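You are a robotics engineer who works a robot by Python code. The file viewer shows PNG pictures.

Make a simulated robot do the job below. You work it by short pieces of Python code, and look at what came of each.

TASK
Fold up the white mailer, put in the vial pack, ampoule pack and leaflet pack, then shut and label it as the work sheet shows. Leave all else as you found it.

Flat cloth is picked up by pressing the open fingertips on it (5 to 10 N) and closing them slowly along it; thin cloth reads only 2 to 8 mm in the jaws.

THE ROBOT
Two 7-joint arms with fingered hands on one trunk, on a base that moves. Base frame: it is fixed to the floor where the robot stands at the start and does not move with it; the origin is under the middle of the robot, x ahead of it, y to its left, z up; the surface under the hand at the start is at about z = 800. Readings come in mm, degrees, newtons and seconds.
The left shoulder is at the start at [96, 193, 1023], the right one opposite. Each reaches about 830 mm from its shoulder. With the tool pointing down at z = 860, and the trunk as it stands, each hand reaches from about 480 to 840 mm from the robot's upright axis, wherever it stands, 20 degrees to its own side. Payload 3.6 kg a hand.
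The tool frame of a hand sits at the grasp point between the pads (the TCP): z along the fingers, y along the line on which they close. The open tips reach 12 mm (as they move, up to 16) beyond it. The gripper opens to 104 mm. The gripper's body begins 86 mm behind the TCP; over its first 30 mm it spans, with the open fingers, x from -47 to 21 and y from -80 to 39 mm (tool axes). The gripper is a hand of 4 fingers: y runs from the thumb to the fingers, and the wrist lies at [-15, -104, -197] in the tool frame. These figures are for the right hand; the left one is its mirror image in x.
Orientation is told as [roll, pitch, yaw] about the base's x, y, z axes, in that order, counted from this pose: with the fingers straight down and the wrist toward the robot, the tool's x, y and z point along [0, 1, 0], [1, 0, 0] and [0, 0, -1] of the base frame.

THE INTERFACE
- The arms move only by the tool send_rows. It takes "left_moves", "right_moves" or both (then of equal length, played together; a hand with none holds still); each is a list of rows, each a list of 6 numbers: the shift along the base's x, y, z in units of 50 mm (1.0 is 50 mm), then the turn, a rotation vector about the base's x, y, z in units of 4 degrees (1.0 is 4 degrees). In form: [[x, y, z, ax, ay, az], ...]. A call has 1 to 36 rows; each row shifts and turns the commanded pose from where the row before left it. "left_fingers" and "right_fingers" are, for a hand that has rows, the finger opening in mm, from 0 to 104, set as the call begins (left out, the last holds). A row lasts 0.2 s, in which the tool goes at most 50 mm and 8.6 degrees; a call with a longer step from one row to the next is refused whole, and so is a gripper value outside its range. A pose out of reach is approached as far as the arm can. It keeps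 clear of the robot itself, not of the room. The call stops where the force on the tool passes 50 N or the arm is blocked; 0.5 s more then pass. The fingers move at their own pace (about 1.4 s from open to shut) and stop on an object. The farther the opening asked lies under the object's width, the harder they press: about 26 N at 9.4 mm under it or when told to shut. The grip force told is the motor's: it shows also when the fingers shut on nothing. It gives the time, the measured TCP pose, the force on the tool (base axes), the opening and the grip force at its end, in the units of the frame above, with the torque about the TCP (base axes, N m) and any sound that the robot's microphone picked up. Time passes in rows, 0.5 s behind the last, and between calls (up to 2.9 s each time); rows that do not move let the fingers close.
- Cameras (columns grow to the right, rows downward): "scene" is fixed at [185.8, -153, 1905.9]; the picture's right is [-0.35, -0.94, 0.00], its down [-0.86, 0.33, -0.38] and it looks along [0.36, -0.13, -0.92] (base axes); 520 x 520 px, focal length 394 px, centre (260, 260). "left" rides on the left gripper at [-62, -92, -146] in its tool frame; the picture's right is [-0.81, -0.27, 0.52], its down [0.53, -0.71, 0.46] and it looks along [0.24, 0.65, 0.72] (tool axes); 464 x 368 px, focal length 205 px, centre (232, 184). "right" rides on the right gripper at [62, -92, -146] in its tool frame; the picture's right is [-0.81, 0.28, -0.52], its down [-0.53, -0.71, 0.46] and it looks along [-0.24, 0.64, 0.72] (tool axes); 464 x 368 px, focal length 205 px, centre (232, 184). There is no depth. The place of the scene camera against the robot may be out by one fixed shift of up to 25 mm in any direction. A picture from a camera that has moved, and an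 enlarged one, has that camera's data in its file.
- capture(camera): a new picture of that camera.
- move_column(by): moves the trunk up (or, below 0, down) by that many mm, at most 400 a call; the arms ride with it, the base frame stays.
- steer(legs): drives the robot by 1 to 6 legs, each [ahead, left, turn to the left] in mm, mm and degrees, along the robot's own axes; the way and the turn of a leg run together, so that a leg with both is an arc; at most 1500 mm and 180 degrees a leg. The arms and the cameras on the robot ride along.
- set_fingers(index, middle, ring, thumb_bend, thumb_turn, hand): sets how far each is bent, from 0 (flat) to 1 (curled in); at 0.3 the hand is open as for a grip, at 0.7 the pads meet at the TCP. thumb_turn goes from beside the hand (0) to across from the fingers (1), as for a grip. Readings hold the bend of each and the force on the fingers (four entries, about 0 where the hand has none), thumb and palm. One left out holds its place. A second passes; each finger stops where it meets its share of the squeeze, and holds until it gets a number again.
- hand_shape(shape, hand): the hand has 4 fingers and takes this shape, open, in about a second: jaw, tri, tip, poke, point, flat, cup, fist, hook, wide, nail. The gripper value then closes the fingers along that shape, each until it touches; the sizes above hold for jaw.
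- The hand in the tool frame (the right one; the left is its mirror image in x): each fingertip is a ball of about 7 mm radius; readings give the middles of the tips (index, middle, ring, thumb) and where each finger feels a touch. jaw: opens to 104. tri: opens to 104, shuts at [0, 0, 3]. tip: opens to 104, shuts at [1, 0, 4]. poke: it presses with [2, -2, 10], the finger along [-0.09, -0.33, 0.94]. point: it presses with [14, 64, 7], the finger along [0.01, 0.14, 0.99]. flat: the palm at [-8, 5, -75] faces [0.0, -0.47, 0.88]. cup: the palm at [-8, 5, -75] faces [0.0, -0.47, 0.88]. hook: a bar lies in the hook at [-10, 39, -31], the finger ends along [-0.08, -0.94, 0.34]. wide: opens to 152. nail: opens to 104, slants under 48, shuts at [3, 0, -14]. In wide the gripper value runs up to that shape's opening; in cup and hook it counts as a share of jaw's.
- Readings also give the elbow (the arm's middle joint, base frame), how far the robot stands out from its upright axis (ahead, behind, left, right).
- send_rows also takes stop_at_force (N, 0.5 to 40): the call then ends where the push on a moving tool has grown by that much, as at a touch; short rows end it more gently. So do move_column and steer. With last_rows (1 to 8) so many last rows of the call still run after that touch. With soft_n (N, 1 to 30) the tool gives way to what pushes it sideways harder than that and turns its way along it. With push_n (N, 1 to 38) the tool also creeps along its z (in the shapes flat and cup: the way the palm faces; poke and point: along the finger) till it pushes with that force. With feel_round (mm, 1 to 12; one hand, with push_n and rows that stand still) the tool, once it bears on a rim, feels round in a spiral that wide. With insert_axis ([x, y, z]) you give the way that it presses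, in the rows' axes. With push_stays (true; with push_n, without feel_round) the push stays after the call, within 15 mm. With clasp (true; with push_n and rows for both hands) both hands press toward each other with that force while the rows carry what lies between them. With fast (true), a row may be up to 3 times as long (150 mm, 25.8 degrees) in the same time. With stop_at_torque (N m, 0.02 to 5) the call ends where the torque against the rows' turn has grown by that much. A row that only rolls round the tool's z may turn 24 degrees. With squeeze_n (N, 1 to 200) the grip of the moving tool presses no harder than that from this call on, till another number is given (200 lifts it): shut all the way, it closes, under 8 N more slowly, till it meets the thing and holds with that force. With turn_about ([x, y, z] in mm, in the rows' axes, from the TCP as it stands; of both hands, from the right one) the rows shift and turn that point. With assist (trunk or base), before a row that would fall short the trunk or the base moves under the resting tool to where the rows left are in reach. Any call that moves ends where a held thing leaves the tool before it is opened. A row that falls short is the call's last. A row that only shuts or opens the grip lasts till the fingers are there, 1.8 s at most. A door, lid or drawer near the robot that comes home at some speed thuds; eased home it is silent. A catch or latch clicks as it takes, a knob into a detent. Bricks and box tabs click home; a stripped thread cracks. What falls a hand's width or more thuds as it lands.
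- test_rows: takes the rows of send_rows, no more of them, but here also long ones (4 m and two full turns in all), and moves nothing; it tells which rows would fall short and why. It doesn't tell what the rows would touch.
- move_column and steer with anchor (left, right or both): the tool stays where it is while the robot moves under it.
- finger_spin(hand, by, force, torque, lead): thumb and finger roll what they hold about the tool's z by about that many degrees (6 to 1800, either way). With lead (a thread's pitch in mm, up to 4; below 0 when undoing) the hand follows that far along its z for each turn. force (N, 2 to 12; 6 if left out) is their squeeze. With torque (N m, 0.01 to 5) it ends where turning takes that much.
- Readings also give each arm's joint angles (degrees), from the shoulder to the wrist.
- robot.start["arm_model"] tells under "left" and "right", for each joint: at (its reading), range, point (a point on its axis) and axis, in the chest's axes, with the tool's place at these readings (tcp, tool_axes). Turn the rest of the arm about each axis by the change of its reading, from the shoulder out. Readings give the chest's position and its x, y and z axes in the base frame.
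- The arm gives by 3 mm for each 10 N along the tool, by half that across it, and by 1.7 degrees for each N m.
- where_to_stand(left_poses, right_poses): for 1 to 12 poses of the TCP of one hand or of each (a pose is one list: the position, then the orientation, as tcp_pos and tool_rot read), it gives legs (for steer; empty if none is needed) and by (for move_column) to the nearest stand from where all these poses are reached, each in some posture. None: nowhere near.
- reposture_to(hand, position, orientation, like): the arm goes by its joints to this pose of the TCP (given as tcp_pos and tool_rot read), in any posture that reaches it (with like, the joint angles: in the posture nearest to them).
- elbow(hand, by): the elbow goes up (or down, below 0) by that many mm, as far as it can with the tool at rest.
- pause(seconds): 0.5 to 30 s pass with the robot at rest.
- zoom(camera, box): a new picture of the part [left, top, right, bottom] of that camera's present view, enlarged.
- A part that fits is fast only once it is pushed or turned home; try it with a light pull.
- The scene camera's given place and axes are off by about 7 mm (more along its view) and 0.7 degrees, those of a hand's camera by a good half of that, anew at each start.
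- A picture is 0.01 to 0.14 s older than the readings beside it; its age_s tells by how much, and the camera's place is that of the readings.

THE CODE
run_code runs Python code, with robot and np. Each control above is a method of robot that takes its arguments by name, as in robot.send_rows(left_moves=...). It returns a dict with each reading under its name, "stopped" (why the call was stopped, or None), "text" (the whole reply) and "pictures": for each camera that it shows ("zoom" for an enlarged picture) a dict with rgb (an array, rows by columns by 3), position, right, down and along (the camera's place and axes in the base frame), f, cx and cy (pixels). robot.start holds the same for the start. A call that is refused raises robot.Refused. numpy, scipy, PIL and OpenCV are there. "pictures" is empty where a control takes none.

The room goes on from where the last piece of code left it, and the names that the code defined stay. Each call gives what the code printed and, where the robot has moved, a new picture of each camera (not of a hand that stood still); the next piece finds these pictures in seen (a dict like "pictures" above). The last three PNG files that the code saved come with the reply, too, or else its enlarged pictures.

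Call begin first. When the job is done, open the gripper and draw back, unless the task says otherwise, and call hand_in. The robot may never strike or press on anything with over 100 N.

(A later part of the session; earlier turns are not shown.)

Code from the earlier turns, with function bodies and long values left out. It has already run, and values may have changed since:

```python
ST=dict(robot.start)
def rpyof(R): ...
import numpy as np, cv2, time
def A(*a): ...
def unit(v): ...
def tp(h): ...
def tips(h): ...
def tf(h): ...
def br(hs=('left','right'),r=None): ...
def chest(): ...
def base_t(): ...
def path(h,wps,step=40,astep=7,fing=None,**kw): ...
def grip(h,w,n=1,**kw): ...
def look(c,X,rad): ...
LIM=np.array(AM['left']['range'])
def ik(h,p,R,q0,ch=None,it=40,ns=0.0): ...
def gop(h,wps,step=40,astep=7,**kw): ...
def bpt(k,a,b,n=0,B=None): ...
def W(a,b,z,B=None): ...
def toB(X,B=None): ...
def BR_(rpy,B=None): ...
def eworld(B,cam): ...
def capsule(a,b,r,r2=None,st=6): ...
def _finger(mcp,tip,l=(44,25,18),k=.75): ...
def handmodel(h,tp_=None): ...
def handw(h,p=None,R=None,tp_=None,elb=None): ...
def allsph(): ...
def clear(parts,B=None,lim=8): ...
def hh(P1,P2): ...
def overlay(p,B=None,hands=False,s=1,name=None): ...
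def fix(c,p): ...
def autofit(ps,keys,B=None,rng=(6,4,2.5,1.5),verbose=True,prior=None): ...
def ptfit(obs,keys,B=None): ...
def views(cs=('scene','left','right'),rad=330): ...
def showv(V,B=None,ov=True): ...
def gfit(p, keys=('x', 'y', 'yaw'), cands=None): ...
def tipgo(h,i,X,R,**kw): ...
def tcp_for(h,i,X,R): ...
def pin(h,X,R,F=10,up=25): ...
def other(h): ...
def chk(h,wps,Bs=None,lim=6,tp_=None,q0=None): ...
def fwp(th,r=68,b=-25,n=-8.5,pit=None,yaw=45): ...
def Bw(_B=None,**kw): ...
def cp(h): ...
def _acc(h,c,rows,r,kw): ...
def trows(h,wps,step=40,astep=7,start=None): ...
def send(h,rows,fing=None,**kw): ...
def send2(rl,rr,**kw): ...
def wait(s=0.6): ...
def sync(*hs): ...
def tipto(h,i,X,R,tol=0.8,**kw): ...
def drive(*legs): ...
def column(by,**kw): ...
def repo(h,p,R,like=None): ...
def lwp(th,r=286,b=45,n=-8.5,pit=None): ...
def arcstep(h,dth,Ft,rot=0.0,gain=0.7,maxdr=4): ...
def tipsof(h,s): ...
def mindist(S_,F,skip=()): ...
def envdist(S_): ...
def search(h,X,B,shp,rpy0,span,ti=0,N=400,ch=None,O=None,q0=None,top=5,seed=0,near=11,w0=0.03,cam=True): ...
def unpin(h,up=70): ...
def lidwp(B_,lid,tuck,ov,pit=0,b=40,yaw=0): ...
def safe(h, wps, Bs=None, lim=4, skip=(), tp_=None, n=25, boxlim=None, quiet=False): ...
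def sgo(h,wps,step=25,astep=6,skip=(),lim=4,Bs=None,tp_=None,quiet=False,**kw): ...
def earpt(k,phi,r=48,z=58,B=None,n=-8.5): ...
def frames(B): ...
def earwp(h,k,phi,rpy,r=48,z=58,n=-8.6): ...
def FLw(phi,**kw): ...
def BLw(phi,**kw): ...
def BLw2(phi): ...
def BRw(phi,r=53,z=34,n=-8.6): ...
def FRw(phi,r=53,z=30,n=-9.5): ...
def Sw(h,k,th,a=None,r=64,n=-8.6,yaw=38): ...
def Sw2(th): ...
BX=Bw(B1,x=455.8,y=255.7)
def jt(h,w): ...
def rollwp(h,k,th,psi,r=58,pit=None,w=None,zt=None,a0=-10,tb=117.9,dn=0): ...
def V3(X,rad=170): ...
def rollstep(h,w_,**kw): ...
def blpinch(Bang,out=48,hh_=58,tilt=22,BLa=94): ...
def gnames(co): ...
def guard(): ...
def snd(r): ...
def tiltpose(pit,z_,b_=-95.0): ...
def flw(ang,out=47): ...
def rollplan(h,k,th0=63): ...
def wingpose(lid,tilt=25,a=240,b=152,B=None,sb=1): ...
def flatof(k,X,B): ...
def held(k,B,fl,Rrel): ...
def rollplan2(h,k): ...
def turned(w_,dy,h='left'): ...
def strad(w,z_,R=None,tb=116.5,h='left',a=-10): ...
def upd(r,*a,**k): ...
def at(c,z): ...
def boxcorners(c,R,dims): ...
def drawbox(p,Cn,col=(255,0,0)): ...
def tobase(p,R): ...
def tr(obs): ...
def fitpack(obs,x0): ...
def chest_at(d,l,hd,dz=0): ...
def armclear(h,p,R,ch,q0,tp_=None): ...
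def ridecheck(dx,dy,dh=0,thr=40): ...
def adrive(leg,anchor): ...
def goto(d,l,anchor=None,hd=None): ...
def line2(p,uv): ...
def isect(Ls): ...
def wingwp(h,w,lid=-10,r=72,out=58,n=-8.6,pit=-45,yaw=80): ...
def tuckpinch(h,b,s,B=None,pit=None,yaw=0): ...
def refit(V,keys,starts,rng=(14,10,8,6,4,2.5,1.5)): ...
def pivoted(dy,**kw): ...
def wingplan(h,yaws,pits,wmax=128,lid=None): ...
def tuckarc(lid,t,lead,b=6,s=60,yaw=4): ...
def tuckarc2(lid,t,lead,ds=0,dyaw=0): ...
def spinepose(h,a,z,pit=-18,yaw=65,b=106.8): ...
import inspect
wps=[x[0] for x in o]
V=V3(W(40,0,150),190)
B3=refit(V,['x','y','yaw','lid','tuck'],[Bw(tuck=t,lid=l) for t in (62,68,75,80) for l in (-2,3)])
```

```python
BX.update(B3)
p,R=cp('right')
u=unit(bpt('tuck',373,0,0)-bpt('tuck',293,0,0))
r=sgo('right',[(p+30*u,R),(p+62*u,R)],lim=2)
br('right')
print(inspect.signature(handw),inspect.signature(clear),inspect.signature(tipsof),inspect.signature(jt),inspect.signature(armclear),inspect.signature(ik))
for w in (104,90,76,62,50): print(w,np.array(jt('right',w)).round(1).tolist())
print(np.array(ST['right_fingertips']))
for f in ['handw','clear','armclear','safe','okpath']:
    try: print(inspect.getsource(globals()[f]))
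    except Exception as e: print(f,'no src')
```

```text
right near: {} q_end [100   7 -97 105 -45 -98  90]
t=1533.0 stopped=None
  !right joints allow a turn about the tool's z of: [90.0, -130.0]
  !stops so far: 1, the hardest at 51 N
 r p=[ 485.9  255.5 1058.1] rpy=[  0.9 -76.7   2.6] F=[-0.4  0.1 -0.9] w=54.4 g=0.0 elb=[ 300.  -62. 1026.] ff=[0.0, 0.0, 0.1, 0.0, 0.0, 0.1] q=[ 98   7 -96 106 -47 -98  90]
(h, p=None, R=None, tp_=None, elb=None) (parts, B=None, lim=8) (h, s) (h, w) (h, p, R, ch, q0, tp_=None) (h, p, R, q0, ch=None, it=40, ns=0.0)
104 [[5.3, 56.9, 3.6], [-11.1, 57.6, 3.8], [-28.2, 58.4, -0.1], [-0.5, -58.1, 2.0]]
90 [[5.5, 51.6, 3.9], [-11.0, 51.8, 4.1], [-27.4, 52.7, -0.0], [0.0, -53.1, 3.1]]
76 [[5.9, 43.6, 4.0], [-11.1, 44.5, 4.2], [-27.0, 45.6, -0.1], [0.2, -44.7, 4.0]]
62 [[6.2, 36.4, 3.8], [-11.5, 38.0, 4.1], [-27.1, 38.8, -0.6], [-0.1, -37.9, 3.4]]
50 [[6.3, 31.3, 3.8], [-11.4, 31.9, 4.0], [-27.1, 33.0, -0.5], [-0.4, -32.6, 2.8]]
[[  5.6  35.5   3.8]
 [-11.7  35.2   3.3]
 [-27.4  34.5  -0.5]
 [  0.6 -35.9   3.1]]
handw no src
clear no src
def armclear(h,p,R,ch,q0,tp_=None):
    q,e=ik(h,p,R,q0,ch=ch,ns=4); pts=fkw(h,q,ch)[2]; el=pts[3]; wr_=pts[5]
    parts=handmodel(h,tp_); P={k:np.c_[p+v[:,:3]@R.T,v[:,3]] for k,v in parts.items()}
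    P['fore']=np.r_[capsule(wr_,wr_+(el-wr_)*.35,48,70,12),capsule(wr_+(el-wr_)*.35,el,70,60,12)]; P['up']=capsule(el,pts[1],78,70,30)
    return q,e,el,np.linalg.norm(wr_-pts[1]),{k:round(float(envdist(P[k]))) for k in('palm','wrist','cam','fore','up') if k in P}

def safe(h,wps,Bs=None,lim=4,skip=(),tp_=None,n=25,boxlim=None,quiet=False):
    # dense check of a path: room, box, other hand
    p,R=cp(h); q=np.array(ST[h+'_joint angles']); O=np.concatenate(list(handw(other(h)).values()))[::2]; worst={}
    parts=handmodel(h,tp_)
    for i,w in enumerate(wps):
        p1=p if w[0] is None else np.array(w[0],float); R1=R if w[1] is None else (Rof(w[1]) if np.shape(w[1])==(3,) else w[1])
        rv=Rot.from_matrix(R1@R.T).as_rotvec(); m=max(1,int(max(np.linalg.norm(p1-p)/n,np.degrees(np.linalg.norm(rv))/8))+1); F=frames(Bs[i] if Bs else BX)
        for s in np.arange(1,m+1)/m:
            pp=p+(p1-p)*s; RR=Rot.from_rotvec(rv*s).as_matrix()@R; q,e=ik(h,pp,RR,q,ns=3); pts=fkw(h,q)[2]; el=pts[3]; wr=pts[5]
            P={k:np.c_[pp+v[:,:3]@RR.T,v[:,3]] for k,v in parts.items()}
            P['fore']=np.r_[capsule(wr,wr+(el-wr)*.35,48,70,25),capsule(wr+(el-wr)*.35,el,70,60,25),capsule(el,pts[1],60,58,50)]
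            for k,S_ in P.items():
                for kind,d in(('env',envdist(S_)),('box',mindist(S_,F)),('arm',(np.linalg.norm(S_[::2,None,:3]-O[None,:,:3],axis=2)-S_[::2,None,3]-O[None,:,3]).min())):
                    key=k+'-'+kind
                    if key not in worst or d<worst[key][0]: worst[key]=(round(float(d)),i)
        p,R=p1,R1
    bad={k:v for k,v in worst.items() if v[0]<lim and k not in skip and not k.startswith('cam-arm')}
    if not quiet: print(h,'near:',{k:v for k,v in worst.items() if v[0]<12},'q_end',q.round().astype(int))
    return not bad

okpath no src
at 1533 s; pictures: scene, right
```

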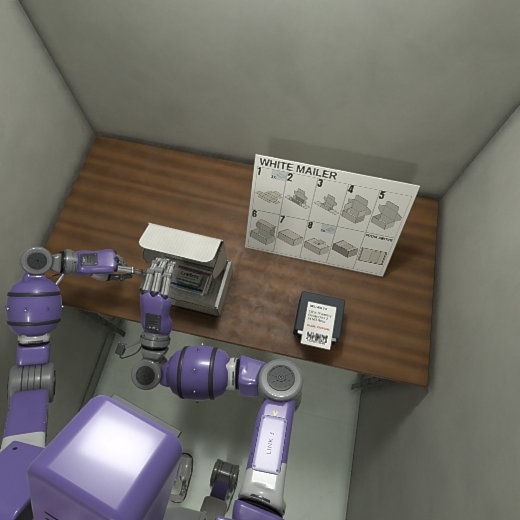

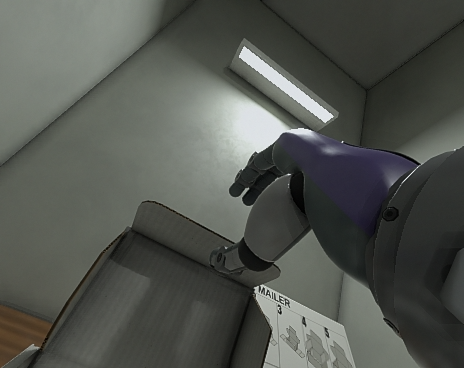

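```python
def lidpush(lid,tuck,s1,pit,w=104,b=-5,n=-8.6,yaw=0):
    B=Bw(lid=lid,tuck=tuck); R=BR_([0,pit,yaw]); t=np.array(jt('right',w))
    X=bpt('lid',293-s1,b,n,B); return (X-R@t[1],R),B,w
def lidwedge(lid,tuck,s1,s2,b=-5,n1=-8.6,n2=-8.6):
    B=Bw(lid=lid,tuck=tuck); X1=bpt('lid',293-s1,b,n1,B); X2=bpt('tuck',293+s2,b,n2,B)
    D=np.linalg.norm(X1-X2); ws=np.arange(30,104.1,.5); Ds=[]
    for w in ws:
        t=np.array(jt('right',w)); Ds.append(np.linalg.norm((t[1]-t[3])[1:]))
    w=float(np.interp(D,np.maximum.accumulate(Ds),ws)); t=np.array(jt('right',w))
    d=toB(X1)-toB(X2); ang=np.degrees(np.arctan2(d[2],d[0]))+np.degrees(np.arctan2((t[1]-t[3])[2],(t[1]-t[3])[1]))
    R=BR_([0,-ang,0]); return (X1-R@t[1],R),B,w
c0,Rc0=chest(); b0,hd0=base_t(); print(b0,hd0)
plan=[lidpush(l,69,25,p_) for l,p_ in ((0,-10),(15,-10),(30,-8),(42,-5))]+[lidwedge(45,t,s1,58) for t,s1 in((69,35),(90,35),(110,35))]+[lidwedge(l,111,35,58) for l in (52,58,62)]
for dd,ll in ((-64,138),(0,138),(20,200),(60,200)):
    print('base',dd,ll); q=np.array([60,10,-60,80,-40,-60,30.])
    for w_,B,w in plan:
        q,e,el,dist,cl=armclear('right',w_[0],w_[1],chest_at(dd,ll,0),q,np.array(jt('right',w)))
        print('  lid%.0f t%.0f w%.0f'%(B['lid'],B['tuck'],w),w_[0].round(),rpyof(w_[1]).round(),q.round().astype(int),'e%.1f'%e,'d%.0f'%dist,el.round(),min(cl.values()))
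for w_,B,w in plan:
    print('lid%.0f t%.0f'%(B['lid'],B['tuck']),clear(handw('right',w_[0],w_[1],np.array(jt('right',w))),B,12),'L',clear(handw('left'),B,6))
print(LIM)
```

```text
[-64.  137.5] 0.3999999999999986
base -64 138
  lid0 t69 w104 [558. 254. 994.] [ -0. -10.  -1.] [ 85 -21 -31  76 -14 -95  35] e0.1 d509 [ 256.   74. 1002.] 170
  lid15 t69 w104 [530. 254. 993.] [ -0. -10.  -1.] [  83  -19  -36   84  -12 -100   38] e0.0 d486 [253.  64. 988.] 161
  lid30 t69 w104 [502. 255. 986.] [ 0. -8. -1.] [  82  -17  -39   89  -10 -106   40] e0.0 d470 [250.  57. 979.] 156
  lid42 t69 w104 [482. 255. 977.] [ 0. -5. -1.] [  81  -17  -41   91   -7 -109   42] e0.0 d462 [249.  53. 975.] 153
  lid45 t69 w75 [499. 255. 972.] [-0.  1. -1.] [  86  -17  -38   82    0 -109   42] e0.0 d492 [264.  54. 999.] 163
  lid45 t90 w67 [503. 255. 963.] [  0. -12.  -1.] [  81  -11  -48   92   -7 -102   48] e0.0 d460 [254.  29. 968.] 145
  lid45 t110 w55 [510. 255. 955.] [  0. -27.  -1.] [ 77  -6 -57  97 -18 -93  55] e0.0 d441 [242.   4. 944.] 135
  lid52 t111 w55 [503. 255. 942.] [ -0. -35.  -1.] [ 73  -3 -62 100 -27 -89  60] e0.0 d432 [230. -10. 927.] 134
  lid58 t111 w55 [498. 255. 931.] [  0. -41.  -1.] [ 71  -1 -66 100 -34 -86  65] e0.0 d431 [221. -20. 916.] 125
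  lid62 t111 w55 [496. 255. 923.] [  0. -45.  -1.] [ 69   0 -69  99 -40 -84  68] e0.0 d434 [214. -25. 909.] 115
base 0 138
  lid0 t69 w104 [558. 254. 994.] [ -0. -10.  -1.] [  77  -22  -35   92  -19 -105   33] e0.0 d459 [293.  80. 967.] 120
  lid15 t69 w104 [530. 254. 993.] [ -0. -10.  -1.] [  75  -20  -40   98  -18 -110   36] e0.0 d437 [290.  72. 958.] 114
  lid30 t69 w104 [502. 255. 986.] [ 0. -8. -1.] [  74  -20  -43  102  -17 -115   38] e0.0 d422 [286.  69. 950.] 111
  lid42 t69 w104 [482. 255. 977.] [ 0. -5. -1.] [  68  -23  -41  105  -23 -115   33] e4.4 d413 [261.  86. 936.] 116
  lid45 t69 w75 [499. 255. 972.] [-0.  1. -1.] [  73  -23  -36   98  -16 -115   34] e8.8 d439 [278.  84. 952.] 117
  lid45 t90 w67 [503. 255. 963.] [  0. -12.  -1.] [  69  -17  -46  105  -21 -109   39] e0.0 d413 [269.  59. 928.] 105
  lid45 t110 w55 [510. 255. 955.] [  0. -27.  -1.] [ 65 -11 -55 109 -31 -99  46] e0.0 d397 [257.  28. 904.] 99
  lid52 t111 w55 [503. 255. 942.] [ -0. -35.  -1.] [ 61  -7 -61 110 -38 -93  51] e0.0 d391 [243.   9. 888.] 102
  lid58 t111 w55 [498. 255. 931.] [  0. -41.  -1.] [ 59  -4 -65 110 -45 -89  56] e0.0 d392 [232.  -5. 878.] 107
  lid62 t111 w55 [496. 255. 923.] [  0. -45.  -1.] [ 57  -2 -68 109 -50 -87  60] e0.0 d396 [224. -14. 872.] 112
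base 20 200
  lid0 t69 w104 [558. 254. 994.] [ -0. -10.  -1.] [  73  -15  -33  107  -17 -111   28] e0.0 d405 [311. 104. 941.] 89
  lid15 t69 w104 [530. 254. 993.] [ -0. -10.  -1.] [  70  -15  -36  113  -19 -115   28] e0.0 d382 [300. 106. 930.] 86
  lid30 t69 w104 [502. 255. 986.] [ 0. -8. -1.] [  62  -23  -33  117  -30 -115   18] e0.3 d366 [260. 145. 917.] 104
  lid42 t69 w104 [482. 255. 977.] [ 0. -5. -1.] [  58  -23  -35  120  -31 -115   18] e9.7 d352 [243. 145. 905.] 111
  lid45 t69 w75 [499. 255. 972.] [-0.  1. -1.] [  61  -23  -30  114  -26 -115   18] e19.1 d378 [259. 143. 915.] 104
  lid45 t90 w67 [503. 255. 963.] [  0. -12.  -1.] [  58  -18  -38  119  -29 -109   23] e0.0 d356 [246. 121. 895.] 103
  lid45 t110 w55 [510. 255. 955.] [  0. -27.  -1.] [ 52 -10 -47 123 -36 -95  31] e0.0 d339 [222.  81. 867.] 112
  lid52 t111 w55 [503. 255. 942.] [ -0. -35.  -1.] [ 47  -4 -52 124 -43 -87  38] e0.0 d333 [200.  54. 853.] 128
  lid58 t111 w55 [498. 255. 931.] [  0. -41.  -1.] [ 44   0 -56 124 -49 -81  44] e0.0 d335 [184.  33. 844.] 125
  lid62 t111 w55 [496. 255. 923.] [  0. -45.  -1.] [ 43   2 -58 122 -54 -77  49] e0.0 d340 [175.  21. 841.] 115
base 60 200
  lid0 t69 w104 [558. 254. 994.] [ -0. -10.  -1.] [  66  -20  -34  115  -25 -115   22] e0.0 d373 [321. 128. 924.] 69
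  lid15 t69 w104 [530. 254. 993.] [ -0. -10.  -1.] [  60  -23  -36  120  -32 -115   18] e2.5 d350 [292. 146. 912.] 77
  lid30 t69 w104 [502. 255. 986.] [ 0. -8. -1.] [  54  -23  -39  125  -35 -115   17] e11.9 d329 [268. 147. 897.] 86
  lid42 t69 w104 [482. 255. 977.] [ 0. -5. -1.] [  50  -23  -41  128  -37 -115   16] e19.6 d317 [248. 148. 888.] 97
  lid45 t69 w75 [499. 255. 972.] [-0.  1. -1.] [  53  -23  -36  123  -31 -115   17] e30.8 d338 [263. 146. 894.] 88
  lid45 t90 w67 [503. 255. 963.] [  0. -12.  -1.] [  52  -20  -42  126  -36 -112   20] e0.0 d327 [258. 132. 885.] 87
  lid45 t110 w55 [510. 255. 955.] [  0. -27.  -1.] [ 46 -11 -51 129 -42 -98  29] e0.0 d312 [233.  88. 857.] 98
  lid52 t111 w55 [503. 255. 942.] [ -0. -35.  -1.] [ 42  -5 -56 130 -49 -89  36] e0.0 d309 [211.  58. 844.] 116
  lid58 t111 w55 [498. 255. 931.] [  0. -41.  -1.] [ 39   0 -60 129 -55 -83  43] e0.0 d313 [195.  34. 837.] 125
  lid62 t111 w55 [496. 255. 923.] [  0. -45.  -1.] [ 38   3 -62 127 -60 -79  48] e0.0 d320 [186.  20. 834.] 115
lid0 t69 {'index-lid': -1.6, 'index-tuck': -1.7, 'middle-lid': -4.2, 'middle-tuck': -4.0, 'ring-lid': -3.9, 'ring-tuck': -3.8, 'thumb-tuck': 10.5} L {'index-FL': 4.1, 'index-L': -2.1, 'index-Ls': -2.5, 'index-Li': -0.4}
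lid15 t69 {'index-lid': -0.5, 'index-tuck': 5.2, 'middle-lid': 0.2, 'middle-tuck': 2.3, 'ring-lid': 1.4, 'ring-tuck': 3.1} L {'index-FL': 4.1, 'index-L': -2.1, 'index-Ls': -2.5, 'index-Li': -0.4}
lid30 t69 {'index-lid': -0.4, 'middle-lid': 0.2, 'middle-tuck': 9.4, 'ring-lid': 2.4, 'ring-tuck': 10.8, 'thumb-tuck': 10.1} L {'index-FL': 4.1, 'index-L': -2.1, 'index-Ls': -2.5, 'index-Li': -0.4}
lid42 t69 {'index-lid': -0.2, 'middle-lid': 0.2, 'ring-lid': 3.2, 'thumb-tuck': 10.4} L {'index-FL': 4.1, 'index-L': -2.1, 'index-Ls': -2.5, 'index-Li': -0.4, 'index-WL': 5.8}
lid45 t69 {'index-lid': -0.4, 'middle-lid': 0.2, 'ring-lid': 4.1, 'thumb-tuck': -0.3} L {'index-FL': 4.1, 'index-L': -2.1, 'index-Ls': -2.5, 'index-Li': -0.4, 'index-WL': 5.4}
lid45 t90 {'index-lid': -1.0, 'middle-lid': 0.2, 'ring-lid': 3.5, 'thumb-tuck': -0.3} L {'index-FL': 4.1, 'index-L': -2.1, 'index-Ls': -2.5, 'index-Li': -0.4, 'index-WL': 5.4}
lid45 t110 {'index-lid': -1.4, 'middle-lid': 0.2, 'ring-lid': 2.2, 'thumb-tuck': -0.3} L {'index-FL': 4.1, 'index-L': -2.1, 'index-Ls': -2.5, 'index-Li': -0.4, 'index-WL': 5.4}
lid52 t111 {'index-lid': -1.3, 'middle-lid': 0.2, 'ring-lid': 2.2, 'thumb-tuck': -0.3} L {'index-FL': 4.1, 'index-L': -2.1, 'index-Ls': -2.5, 'index-Li': -0.4, 'index-WL': 4.4}
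lid58 t111 {'index-lid': -1.3, 'middle-lid': 0.2, 'ring-lid': 2.2, 'thumb-F': 8.5, 'thumb-tuck': -0.3} L {'index-FL': 4.1, 'index-L': -2.1, 'index-Ls': -2.5, 'index-Li': -0.4, 'index-WL': 3.6}
lid62 t111 {'index-lid': -1.3, 'middle-lid': 0.2, 'ring-lid': 2.2, 'thumb-F': 0.1, 'thumb-tuck': -0.3} L {'index-FL': 4.1, 'index-L': -2.1, 'index-Ls': -2.5, 'index-Li': -0.4, 'index-WL': 3.0}
[[ -66.  170.]
 [ -23.  147.]
 [-147.  147.]
 [   2.  144.]
 [-164.  164.]
 [-115.  115.]
 [-172.  172.]]
at 1533 s; pictures: none, as the robot has not moved
```

```python
p,R=cp('right')
w0,B0_,_=lidpush(0.8,69,14,-10,b=-8,n=-22)
wps=[(p+A(-12,0,45),BR_([0,-62,0])),(A(505,250,1110),BR_([0,-35,0])),(w0[0]+A(0,0,75),BR_([0,-14,0]))]
print(safe('right',wps,tp_=np.array(jt('right',104))), safe('right',wps))
t=robot.test_rows if False else None
r=sgo('right',wps[:1],lim=3); br('right')
r=grip('right',104,3)
r=sgo('right',wps[1:],lim=3); br('right'); br('left')
V=V3(W(40,0,150),190)
B3=refit(V,['x','y','yaw','lid','tuck','WL','WR'],[BX])
showv(V,B3)
```

```text
right near: {'thumb-box': (11, 2)} q_end [108  -9 -50  73  14 -98  52]
right near: {'thumb-box': (9, 2)} q_end [108  -9 -50  73  14 -98  52]
True True
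right near: {} q_end [  99    2  -81  111  -30 -103   72]
t=1534.0 stopped=None
  !right joints allow a turn about the tool's z of: [50.0, -290.0]
  !stops so far: 1, the hardest at 51 N
 r p=[ 476.   255.7 1102.5] rpy=[  0.4 -62.1  -1.3] F=[-0.4  0.4  0. ] w=54.4 g=0.2 elb=[ 306.  -33. 1048.] ff=[0.0, 0.0, 0.0, 0.1, 0.0, 0.0] q=[ 101    2  -82  111  -29 -105   74]
right near: {'thumb-box': (11, 1)} q_end [109  -8 -52  73  17 -98  54]
t=1537.9 stopped=None
  !right joints allow a turn about the tool's z of: [40.0, -100.0]
  !stops so far: 1, the hardest at 51 N
 r p=[ 567.2  251.4 1080.2] rpy=[  0.3 -14.3  -1.3] F=[-0.4 -0.4 -0.1] w=104.2 g=0.1 elb=[ 319.   -8. 1132.] ff=[0.0, 0.0, 0.0, 0.0, 0.0, 0.1] q=[115  -3 -64  75  28 -94  63]
t=1537.9 stopped=None
  !right joints allow a turn about the tool's z of: [40.0, -100.0]
  !stops so far: 1, the hardest at 51 N
 l p=[503.8 414.3 874. ] rpy=[  0.  -19.8 -65.8] F=[-0.6  1.1 13.2] w=96.2 g=0.0 elb=[180. 500. 945.] ff=[12.5, 0.1, 0.0, 0.0, 0.0, 0.0] q=[ 65  32   3  72  80 -92 -66]
fit {'x': 538.0, 'y': 247.2, 'yaw': -0.3, 'lid': 0.6, 'tuck': 69.6, 'WL': 92.1, 'WR': 97.4} n 657 med 0.46
at 1538 s; pictures: scene, right, left, v0.png, v1.png, v2.png
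```

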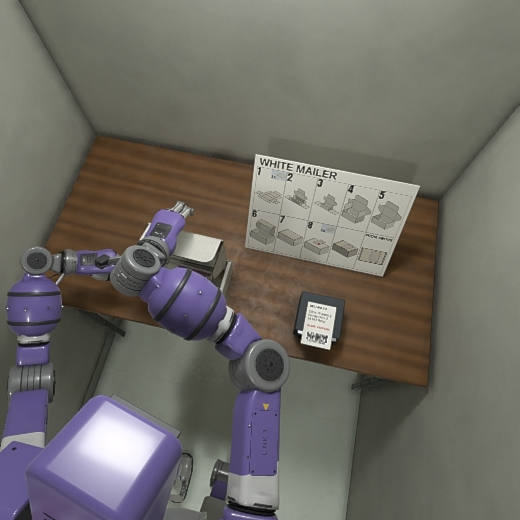

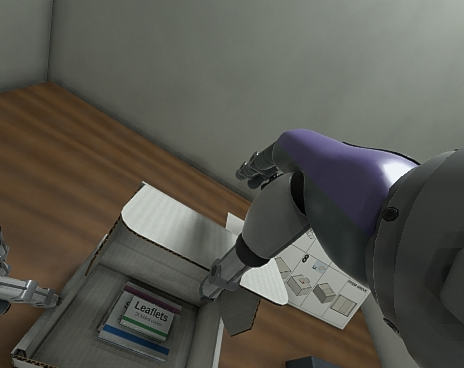

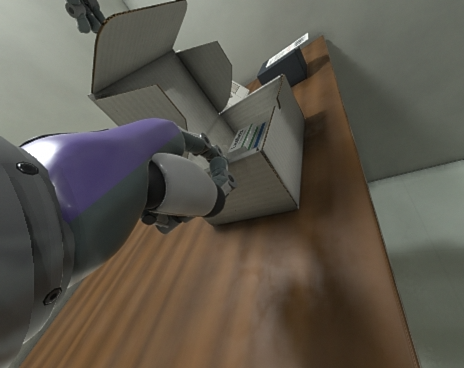

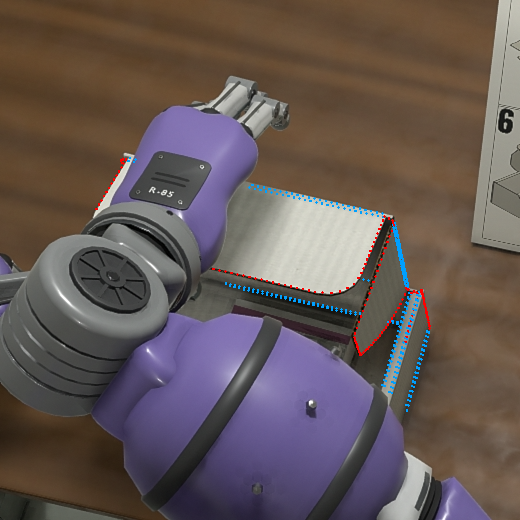

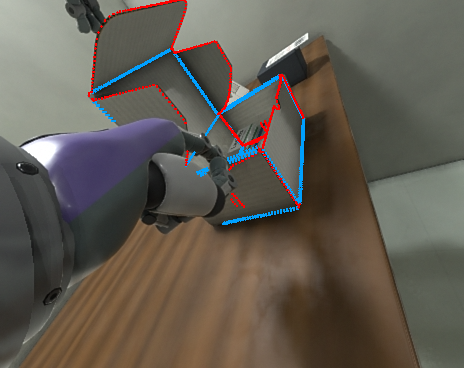

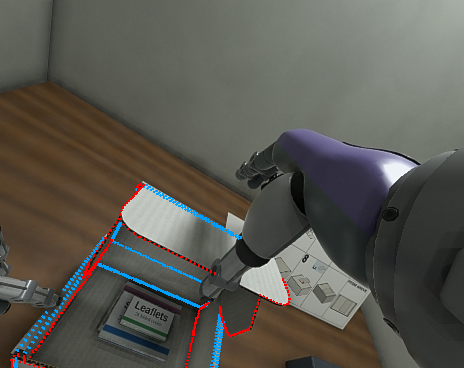

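```python
BX.update(x=538.4,y=247.7,yaw=-0.6,lid=0.7,tuck=69.4,WL=93,WR=97)
print(tips('left').round(1)); print(np.array(ST['right_fingertips']))
for n,s1,pit in ((-14,14,-10),(-16,14,-10),(-16,10,-10),(-15,14,-5)):
    w0,B0_,_=lidpush(0.7,69.4,s1,pit,b=-8,n=n)
    print(n,s1,pit,w0[0].round()); safe('right',[(w0[0]+A(-2,0,45),w0[1]),w0],n=6); print(clear(handw('right',*w0),BX,14))
```

```text
[[516.2 355.6 895.3]
 [502.8 441.5 925. ]
 [514.6 452.3 930.1]
 [495.5 388.9 909.6]]
[[  5.4  57.6   3.2]
 [-11.   58.8   4. ]
 [-26.9  60.2   0.4]
 [  0.  -58.9   2.3]]
-14 14 -10 [ 562.  251. 1006.]
right near: {'index-box': (5, 1), 'middle-box': (4, 1), 'ring-box': (6, 1), 'thumb-box': (10, 0)} q_end [114   0 -75  76  36 -88  70]
{'index-lid': 5.5, 'index-tuck': 6.6, 'middle-lid': 4.3, 'middle-tuck': 4.4, 'ring-lid': 5.5, 'ring-tuck': 5.6, 'thumb-tuck': 11.3}
-16 14 -10 [ 564.  251. 1006.]
right near: {'index-box': (7, 1), 'middle-box': (6, 1), 'ring-box': (8, 1), 'thumb-box': (9, 1)} q_end [114   0 -75  75  36 -87  70]
{'index-lid': 7.5, 'index-tuck': 8.6, 'middle-lid': 6.3, 'middle-tuck': 6.3, 'ring-lid': 7.5, 'ring-tuck': 7.6, 'thumb-tuck': 9.5}
-16 10 -10 [ 564.  251. 1010.]
right near: {'index-box': (7, 1), 'middle-box': (7, 1), 'ring-box': (8, 1), 'thumb-box': (10, 0)} q_end [114   0 -74  75  36 -88  69]
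{'index-lid': 7.5, 'index-tuck': 8.5, 'middle-lid': 7.3, 'middle-tuck': 7.5, 'ring-lid': 8.4, 'ring-tuck': 8.4, 'thumb-tuck': 11.5}
-15 14 -5 [ 562.  251. 1011.]
right near: {'index-box': (6, 1), 'middle-box': (7, 1), 'ring-box': (8, 1), 'thumb-box': (11, 0)} q_end [116  -1 -73  70  41 -88  66]
{'index-lid': 6.6, 'index-tuck': 8.7, 'middle-lid': 6.8, 'middle-tuck': 6.9, 'ring-lid': 7.9, 'ring-tuck': 8.0, 'thumb-tuck': 11.4}
at 1538 s; pictures: none, as the robot has not moved
```

```python
w0,B0_,_=lidpush(0.7,69.4,14,-5,b=-8,n=-15)
r=sgo('right',[(w0[0]+A(-2,0,45),w0[1]),w0],lim=3,step=12); br('right')
for l,s1 in ((5,15),(12,17),(19,19),(26,21)):
    w,B,_=lidpush(l,69.4,s1,-5,b=-8)
    r=gop('right',[w],step=7,astep=2); print(l,np.round(tf('right'),1),ST['right_finger_forces'] if 'right_finger_forces' in ST else '')
br('right'); br('left')
V=V3(W(30,0,150),190)
B3=refit(V,['x','y','yaw','lid','tuck','WL','WR'],[Bw(lid=l) for l in (22,26)])
showv(V,B3)
```

```text
right near: {'index-box': (7, 1), 'middle-box': (7, 1), 'ring-box': (8, 1), 'thumb-box': (11, 1)} q_end [112  -3 -67  70  35 -91  63]
t=1539.8 stopped=None
  !right joints allow a turn about the tool's z of: [40.0, -90.0]
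  !stops so far: 1, the hardest at 51 N
 r p=[ 560.9  249.9 1012.9] rpy=[ 0.2 -5.4 -0.6] F=[-0.7 -0.8  0.4] w=103.8 g=0.1 elb=[ 321.  -18. 1132.] ff=[0.3, 0.1, 0.0, 0.0, 0.0, 0.1] q=[116   0 -74  72  42 -88  67]
5 [-0.  -0.7  0.5] 
12 [ 0.4 -0.7  0. ] 
19 [ 1.3 -0.1  1.1] 
26 [2.3 0.7 2. ] 
t=1544.3 stopped=None
  !right joints allow a turn about the tool's z of: [60.0, -120.0]
  !stops so far: 1, the hardest at 51 N
 r p=[506.1 251.5 995.6] rpy=[ 0.2 -5.7 -0.5] F=[2.3 0.7 2. ] w=103.0 g=0.1 elb=[ 321.  -38. 1118.] ff=[2.1, 0.0, 0.0, 0.0, 0.0, 0.1] q=[114   3 -75  87  40 -96  76]
t=1544.3 stopped=None
  !right joints allow a turn about the tool's z of: [60.0, -120.0]
  !stops so far: 1, the hardest at 51 N
 l p=[502.8 414.8 874.3] rpy=[ -0.2 -19.7 -65.8] F=[-1.2  1.4 12.2] w=95.9 g=0.1 elb=[183. 498. 941.] ff=[12.6, 0.0, 0.0, 0.1, 0.0, 0.0] q=[ 65  32   3  72  80 -93 -66]
fit {'x': 538.4, 'y': 247.0, 'yaw': -0.2, 'lid': 29.9, 'tuck': 71.2, 'WL': 93.4, 'WR': 87.5} n 559 med 0.53
at 1544 s; pictures: scene, right, v0.png, v1.png, v2.png
```

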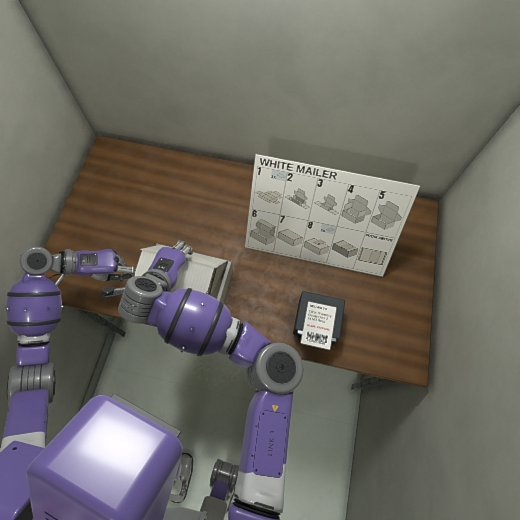

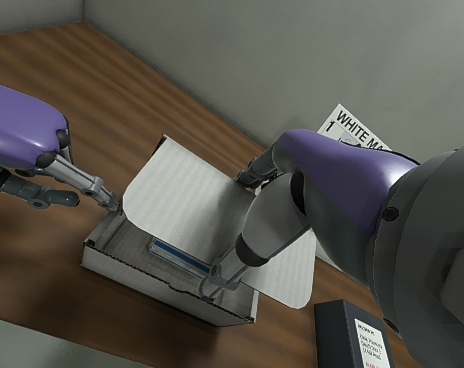

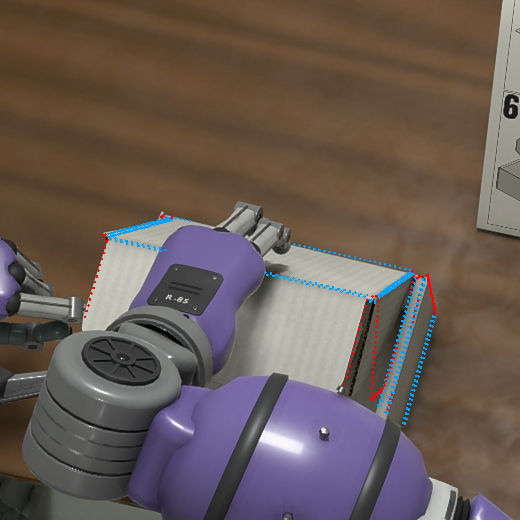

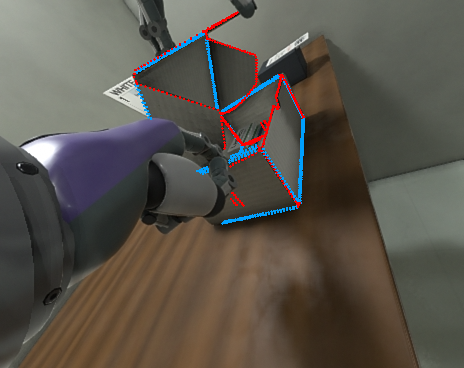

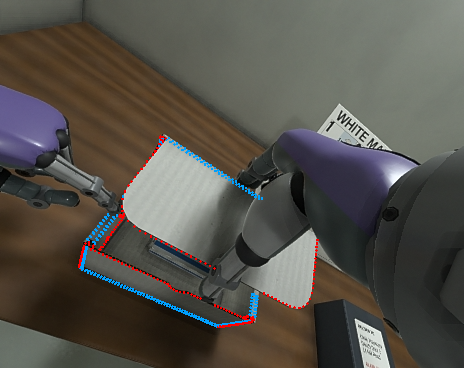

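```python
BX.update(lid=29.5,tuck=70.5)
print(cp('right')[0],tp('right')[0])
a=look('scene',W(40,-100,110),70); b=look('left',W(40,-100,110),90); c=look('right',W(20,100,110),90)
from PIL import Image
for n_,v in (('a',a),('b',b),('c',c)): Image.fromarray(v['rgb']).save(n_+'.png')
```

```text
[506.8 251.1 995.4] [506.1 251.5 995.6]
at 1544 s; pictures: a.png, b.png, c.png
```

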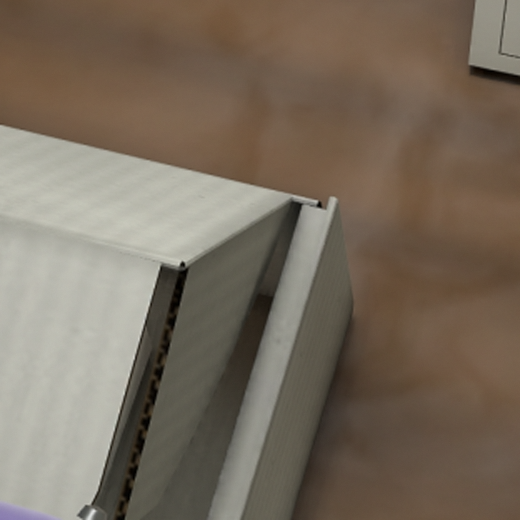

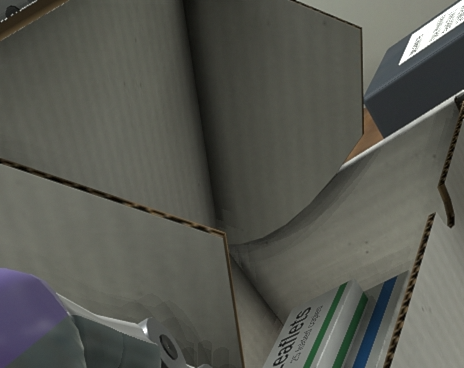

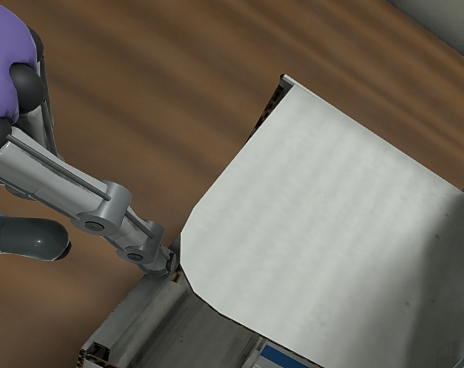

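```python
for t_ in tips('right'): print(flatof('lid',t_,BX).round(1),flatof('tuck',t_,BX).round(1))
B3=refit(V,['x','y','yaw','lid','tuck','B'],[BX]); 
for t_ in tips('right'): print(flatof('lid',t_,B3).round(1),flatof('tuck',t_,B3).round(1))
print(clear(handw('right'),BX,10))
a=look('left',W(20,0,190),110); b=look('scene',W(20,0,190),70)
for n_,v in (('a',a),('b',b)): Image.fromarray(v['rgb']).save(n_+'.png')
```

```text
[274.5   8.1  -7.6] [279.4   8.1  15. ]
[271.7  -7.4 -16.4] [270.2  -7.4  14.7]
[274.3 -23.3 -19.2] [268.5 -23.3  11.3]
[321.6   3.4  90.3] [387.4   3.4   3.3]
fit {'x': 539.0, 'y': 246.9, 'yaw': -0.1, 'lid': 26.6, 'tuck': 71.4, 'B': 92.4} n 547 med 0.48
[273.4   8.6  -8.3] [278.7   8.6  16.1]
[270.8  -6.9 -17. ] [269.6  -6.9  15.8]
[273.5 -22.8 -19.6] [268.1 -22.8  12.3]
[319.    4.9  90.3] [386.7   4.9   4.3]
{'index-lid': -0.8, 'middle-lid': 8.0, 'thumb-tuck': 5.7}
at 1544 s; pictures: a.png, b.png
```

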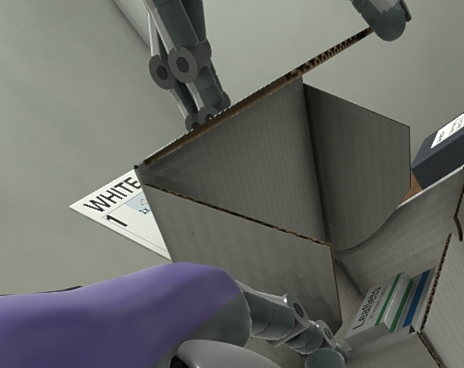

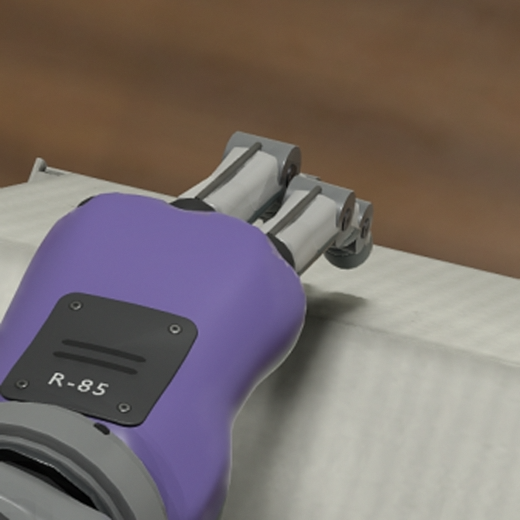

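```python
print(np.array(ST['right_fingertips']))
r=wait(0.5); print(r['text'])
```

```text
[[  4.5  49.7   5.1]
 [-11.   58.8   4. ]
 [-26.9  60.2   0.4]
 [  0.  -58.9   2.3]]
clock: 1545.0
left_tcp_pos: [648.2, 68.7, 874.5]
left_tool_rot: [-0.2, -19.7, -99.3]
left_contact_force: [1.4, 3.5, 13.1]
left_mean force: [0.63, 2.79, 12.72]
left_torque: [-0.76, 0.36, -0.03]
left_gripper_width: 0.0
left_grip_force: 0.2
left_shape: point
left_bend: [0.29, 1.0, 1.0, 0.98, 0.87]
left_finger forces: [13.2, 0.1, 0.1, 0.1, 0.1, 0.1]
left_fingertips: [[-14.8, 63.9, 0.0], [10.2, -6.5, -56.5], [25.4, -9.5, -63.0], [-18.0, 30.6, -26.8]]
left_touch: [[-15.5, 64.6, 4.3], -, -, -]
left_joint angles: [65.4, 31.8, 2.7, 72.4, 80.5, -92.6, -66.0]
left_elbow: [427.2, 314.4, 940.8]
right_tcp_pos: [561.2, -69.6, 996.0]
right_tool_rot: [0.2, -5.6, -34.0]
right_contact_force: [1.0, -1.0, 1.6]
right_mean force: [0.92, 0.17, 1.02]
right_torque: [-0.01, -0.04, -0.01]
right_gripper_width: 103.0
right_grip_force: 0.1
right_shape: jaw
right_bend: [0.32, 0.3, 0.3, 0.3, 0.97]
right_finger forces: [1.2, 0.0, 0.1, 0.0, 0.0, 0.1]
right_fingertips: [[6.3, 54.7, 3.6], [-11.0, 58.8, 4.0], [-26.9, 60.2, 0.4], [0.0, -58.9, 2.3]]
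right_touch: [[6.1, 43.2, -8.9], -, -, -]
right_joint angles: [113.7, 2.7, -75.4, 87.2, 40.4, -96.0, 76.3]
right_elbow: [246.7, -208.7, 1117.6]
trunk travel left (down, up): [-375.0, 161.0]
robot x, y, heading: [22.5, 150.1, -33.1]
stands out: [646.0, 266.0, 503.0, 260.0]
chest position: [68.1, 121.4, 1153.0]
chest axes: [[0.726, -0.473, -0.4993], [0.5459, 0.8379, 0.0001], [0.4183, -0.2726, 0.8665]]
stops so far: 1, the hardest at 51 N
at 1545 s; pictures: scene, left
```

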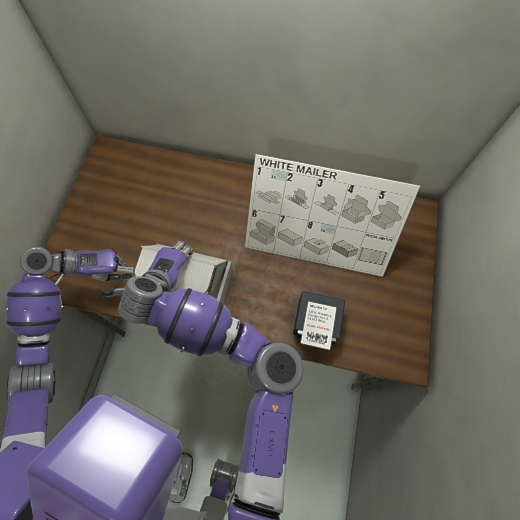

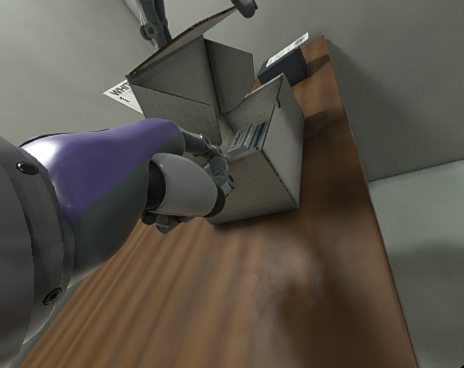

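```python
for l,s1,pit in ((32,22,-5),(38,24,-4),(43,25,-3)):
    w,B,_=lidpush(l,70,s1,pit,b=-8)
    r=gop('right',[w],step=7,astep=2); print(l,np.round(tf('right'),1),ST['right_finger forces'],ST['right_fingertips'])
br('right'); br('left')
V=V3(W(10,0,140),190)
B3=refit(V,['x','y','yaw','lid','tuck'],[Bw(lid=l) for l in (42,46)])
for t_ in tips('right'): print(flatof('lid',t_,B3).round(1),flatof('tuck',t_,B3).round(1))
showv(V,B3)
```

```text
32 [ 1.2 -1.8  1.4] [0.0, 1.3, 0.2, 0.0, 0.1, 0.0] [[5.8, 60.7, 2.4], [-10.7, 61.0, 2.1], [-26.9, 60.2, 0.4], [0.0, -58.9, 2.3]]
38 [1.9 0.3 0.7] [0.7, 1.5, 0.0, 0.0, 0.0, 0.1] [[6.2, 59.1, 2.4], [-11.1, 59.1, 3.5], [-26.9, 60.2, 0.4], [0.0, -58.9, 2.3]]
43 [ 0.3 -0.8  1.6] [0.6, 1.2, 0.0, 0.1, 0.0, 0.0] [[6.0, 58.0, 2.9], [-11.1, 59.1, 3.5], [-26.9, 60.2, 0.4], [0.0, -58.9, 2.3]]
t=1548.1 stopped=None
  !right joints allow a turn about the tool's z of: [70.0, -140.0]
  !stops so far: 1, the hardest at 51 N
 r p=[478.2 251.5 976.9] rpy=[-0.2 -3.6 -0.6] F=[ 0.3 -0.8  1.6] w=103.6 g=0.1 elb=[ 322.  -39. 1105.] ff=[0.6, 1.2, 0.0, 0.1, 0.0, 0.0] q=[111   3 -76  92  40 -99  79]
t=1548.1 stopped=None
  !right joints allow a turn about the tool's z of: [70.0, -140.0]
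  !stops so far: 1, the hardest at 51 N
 l p=[502.8 415.2 874.6] rpy=[ -0.2 -19.7 -65.8] F=[ 0.4  3.9 13.2] w=0.1 g=0.1 elb=[180. 501. 944.] ff=[13.4, 0.0, 0.1, 0.1, 0.0, 0.1] q=[ 65  32   3  72  80 -93 -66]
fit {'x': 537.4, 'y': 247.6, 'yaw': -0.4, 'lid': 42.0, 'tuck': 72.4} n 514 med 0.5
[269.5   9.3  -6.9] [279.1   9.3  20.5]
[268.4  -7.8  -7.4] [278.4  -7.8  21.4]
[270.2 -23.6 -10.1] [276.2 -23.6  18.8]
[343.3   3.7  83.8] [387.9   3.7 -22.4]
at 1548 s; pictures: scene, right, v0.png, v1.png, v2.png
```

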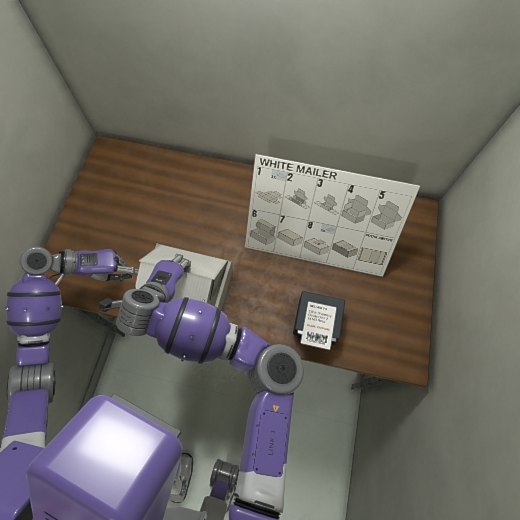

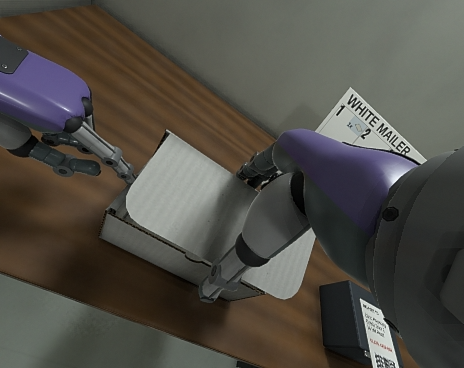

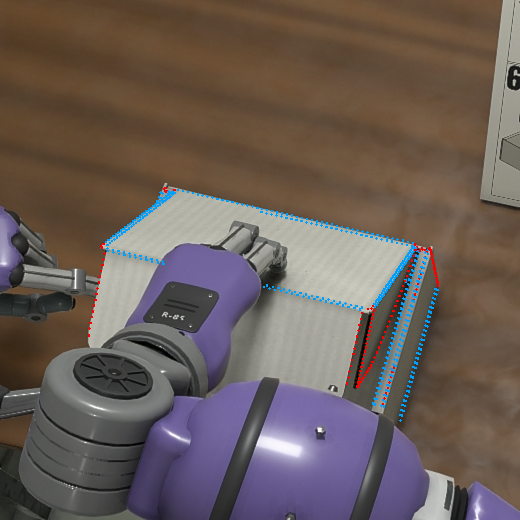

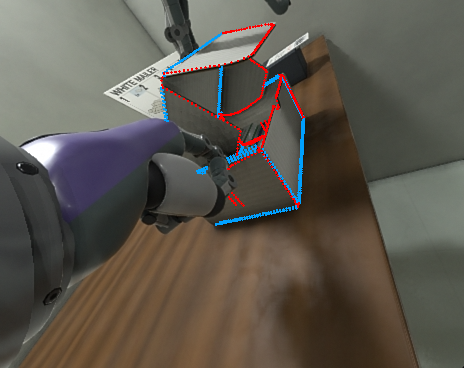

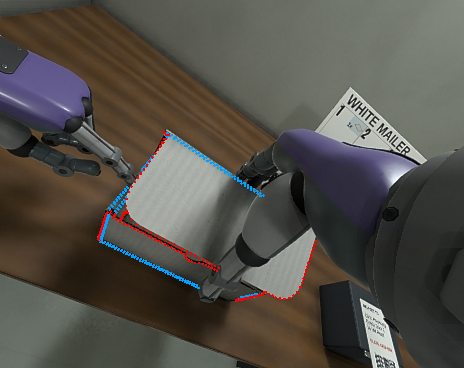

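```python
BX.update(x=538.0,y=247.5,yaw=-0.4,lid=42,tuck=72,B=90.6)
def dowedge(lid,t,s1,s2,n2=-8.6,n1=-8.0,dry=False):
    w_,B,w=lidwedge(lid,t,s1,s2,b=-8,n1=n1,n2=n2)
    if dry:
        print((lid,t,s1,s2,n2),'w%.0f'%w,w_[0].round(),rpyof(w_[1]).round(),clear(handw('right',w_[0],w_[1],np.array(jt('right',w))),B,6)); return
    r=path('right',[w_],step=6,astep=2.5,fing=round(w,1))
    print((lid,t,s1,s2,n2),'w%.0f'%w,ST['right_gripper_width'],r['stopped'],np.round(tf('right'),1),ST['right_finger forces'],[flatof(k,x,B).round().tolist() for k,x in zip(('lid','lid','lid','tuck'),tips('right'))])
    return B
seq=[(43,72,25,84,-20),(43,72,26,75,-18),(43,72,27,65,-15),(43,72,28,53,-12)]
for s in seq: dowedge(*s,dry=True)
for s in [(44,t,28,52) for t in (75,85,95,103,108)]+[(l,109,28,52) for l in (50,55,60,64)]: dowedge(*s,dry=True)
```

```text
(43, 72, 25, 84, -20) w93 [483. 251. 977.] [ 0. -4. -0.] {'index-lid': -0.6, 'middle-lid': -0.4, 'ring-lid': 2.8}
(43, 72, 26, 75, -18) w85 [488. 251. 978.] [ 0. -2. -0.] {'index-lid': -0.3, 'middle-lid': -0.4, 'ring-lid': 3.1}
(43, 72, 27, 65, -15) w76 [493. 251. 978.] [ 0. -0. -0.] {'index-lid': -0.9, 'middle-lid': -0.4, 'ring-lid': 3.3}
(43, 72, 28, 53, -12) w65 [499. 251. 979.] [-0.  2. -0.] {'index-lid': -1.4, 'middle-lid': -0.4, 'ring-lid': 3.5, 'thumb-tuck': 3.1}
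(44, 75, 28, 52, -8.6) w61 [500. 251. 974.] [ 0. -3. -0.] {'index-lid': -1.5, 'middle-lid': -0.4, 'ring-lid': 3.2, 'thumb-tuck': -0.3}
(44, 85, 28, 52, -8.6) w57 [501. 251. 970.] [ -0. -11.  -0.] {'index-lid': -1.7, 'middle-lid': -0.4, 'ring-lid': 2.8, 'thumb-tuck': -0.3}
(44, 95, 28, 52, -8.6) w54 [504. 251. 966.] [ -0. -18.  -0.] {'index-lid': -1.6, 'middle-lid': -0.4, 'ring-lid': 2.3, 'thumb-tuck': -0.3}
(44, 103, 28, 52, -8.6) w51 [506. 251. 963.] [  0. -23.  -0.] {'index-lid': -1.1, 'middle-lid': -0.4, 'ring-lid': 2.2, 'thumb-tuck': -0.3}
(44, 108, 28, 52, -8.6) w49 [507. 251. 962.] [  0. -27.  -0.] {'index-lid': -0.7, 'middle-lid': -0.4, 'ring-lid': 2.2, 'thumb-tuck': -0.3}
(50, 109, 28, 52, -8.6) w49 [501. 251. 951.] [  0. -34.  -0.] {'index-lid': -0.6, 'middle-lid': -0.4, 'ring-lid': 2.2, 'thumb-tuck': -0.3}
(55, 109, 28, 52, -8.6) w49 [496. 251. 941.] [  0. -39.  -0.] {'index-lid': -0.6, 'middle-lid': -0.4, 'ring-lid': 2.2, 'thumb-tuck': -0.3}
(60, 109, 28, 52, -8.6) w49 [492. 251. 932.] [ -0. -44.  -0.] {'index-lid': -0.6, 'middle-lid': -0.4, 'ring-lid': 2.2, 'thumb-tuck': -0.3}
(64, 109, 28, 52, -8.6) w49 [490. 251. 923.] [  0. -48.  -0.] {'index-lid': -0.6, 'middle-lid': -0.4, 'ring-lid': 2.2, 'thumb-F': 2.7, 'thumb-tuck': -0.3}
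at 1548 s; pictures: none, as the robot has not moved
```

```python
for s in seq: dowedge(*s)
for t in (76,86): B=dowedge(44,t,28,52)
V=V3(W(10,0,140),190)
B3=refit(V,['x','y','yaw','lid','tuck'],[Bw(lid=l,tuck=t) for l in (43,47) for t in (78,86)])
for t_ in tips('right'): print(flatof('lid',t_,B3).round(1),flatof('tuck',t_,B3).round(1))
showv(V,B3)
```

```text
(43, 72, 25, 84, -20) w93 98.1 None [ 1.1 -0.1  1. ] [1.5, 0.3, 0.2, 0.0, 0.0, 0.0] [[267.0, 10.0, -9.0], [265.0, -7.0, -10.0], [272.0, -23.0, -10.0], [375.0, 5.0, -17.0]]
(43, 72, 26, 75, -18) w85 95.9 None [-0.1 -1.   0.7] [1.3, 0.1, 0.0, 0.0, 0.0, 0.0] [[265.0, 10.0, -10.0], [265.0, -6.0, -11.0], [270.0, -22.0, -10.0], [368.0, 5.0, -16.0]]
(43, 72, 27, 65, -15) w76 96.0 None [-0.2  0.2  1.3] [1.0, 0.0, 0.0, 0.1, 0.3, 0.0] [[261.0, 9.0, -13.0], [261.0, -8.0, -16.0], [266.0, -24.0, -15.0], [361.0, 4.0, -16.0]]
(43, 72, 28, 53, -12) w65 96.0 None [-0.7 -0.1  0.8] [0.8, 0.0, 0.0, 0.0, 0.6, 0.0] [[256.0, 11.0, -17.0], [256.0, -6.0, -20.0], [261.0, -22.0, -19.0], [353.0, 6.0, -16.0]]
(44, 76, 28, 52, -8.6) w61 92.2 None [0.7 0.6 0. ] [0.8, 0.1, 0.0, 0.0, 0.9, 0.1] [[259.0, 9.0, -20.0], [256.0, -8.0, -20.0], [262.0, -24.0, -21.0], [353.0, 5.0, -13.0]]
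(44, 86, 28, 52, -8.6) w57 89.9 None [ 0.6 -0.3  1.6] [1.0, 0.0, 0.1, 0.1, 1.3, 0.1] [[257.0, 11.0, -18.0], [257.0, -7.0, -22.0], [263.0, -22.0, -21.0], [353.0, 5.0, -13.0]]
fit {'x': 537.0, 'y': 246.5, 'yaw': -0.1, 'lid': 44.6, 'tuck': 83.1} n 468 med 0.59
[256.6  11.6 -20.2] [268.4  11.6  33.9]
[256.2  -5.6 -23.8] [264.7  -5.6  33.8]
[262.1 -20.8 -22.2] [267.  -20.8  28.2]
[310.3   5.9  57.4] [351.8   5.9 -10.2]
at 1554 s; pictures: scene, right, left, v0.png, v1.png, v2.png
```

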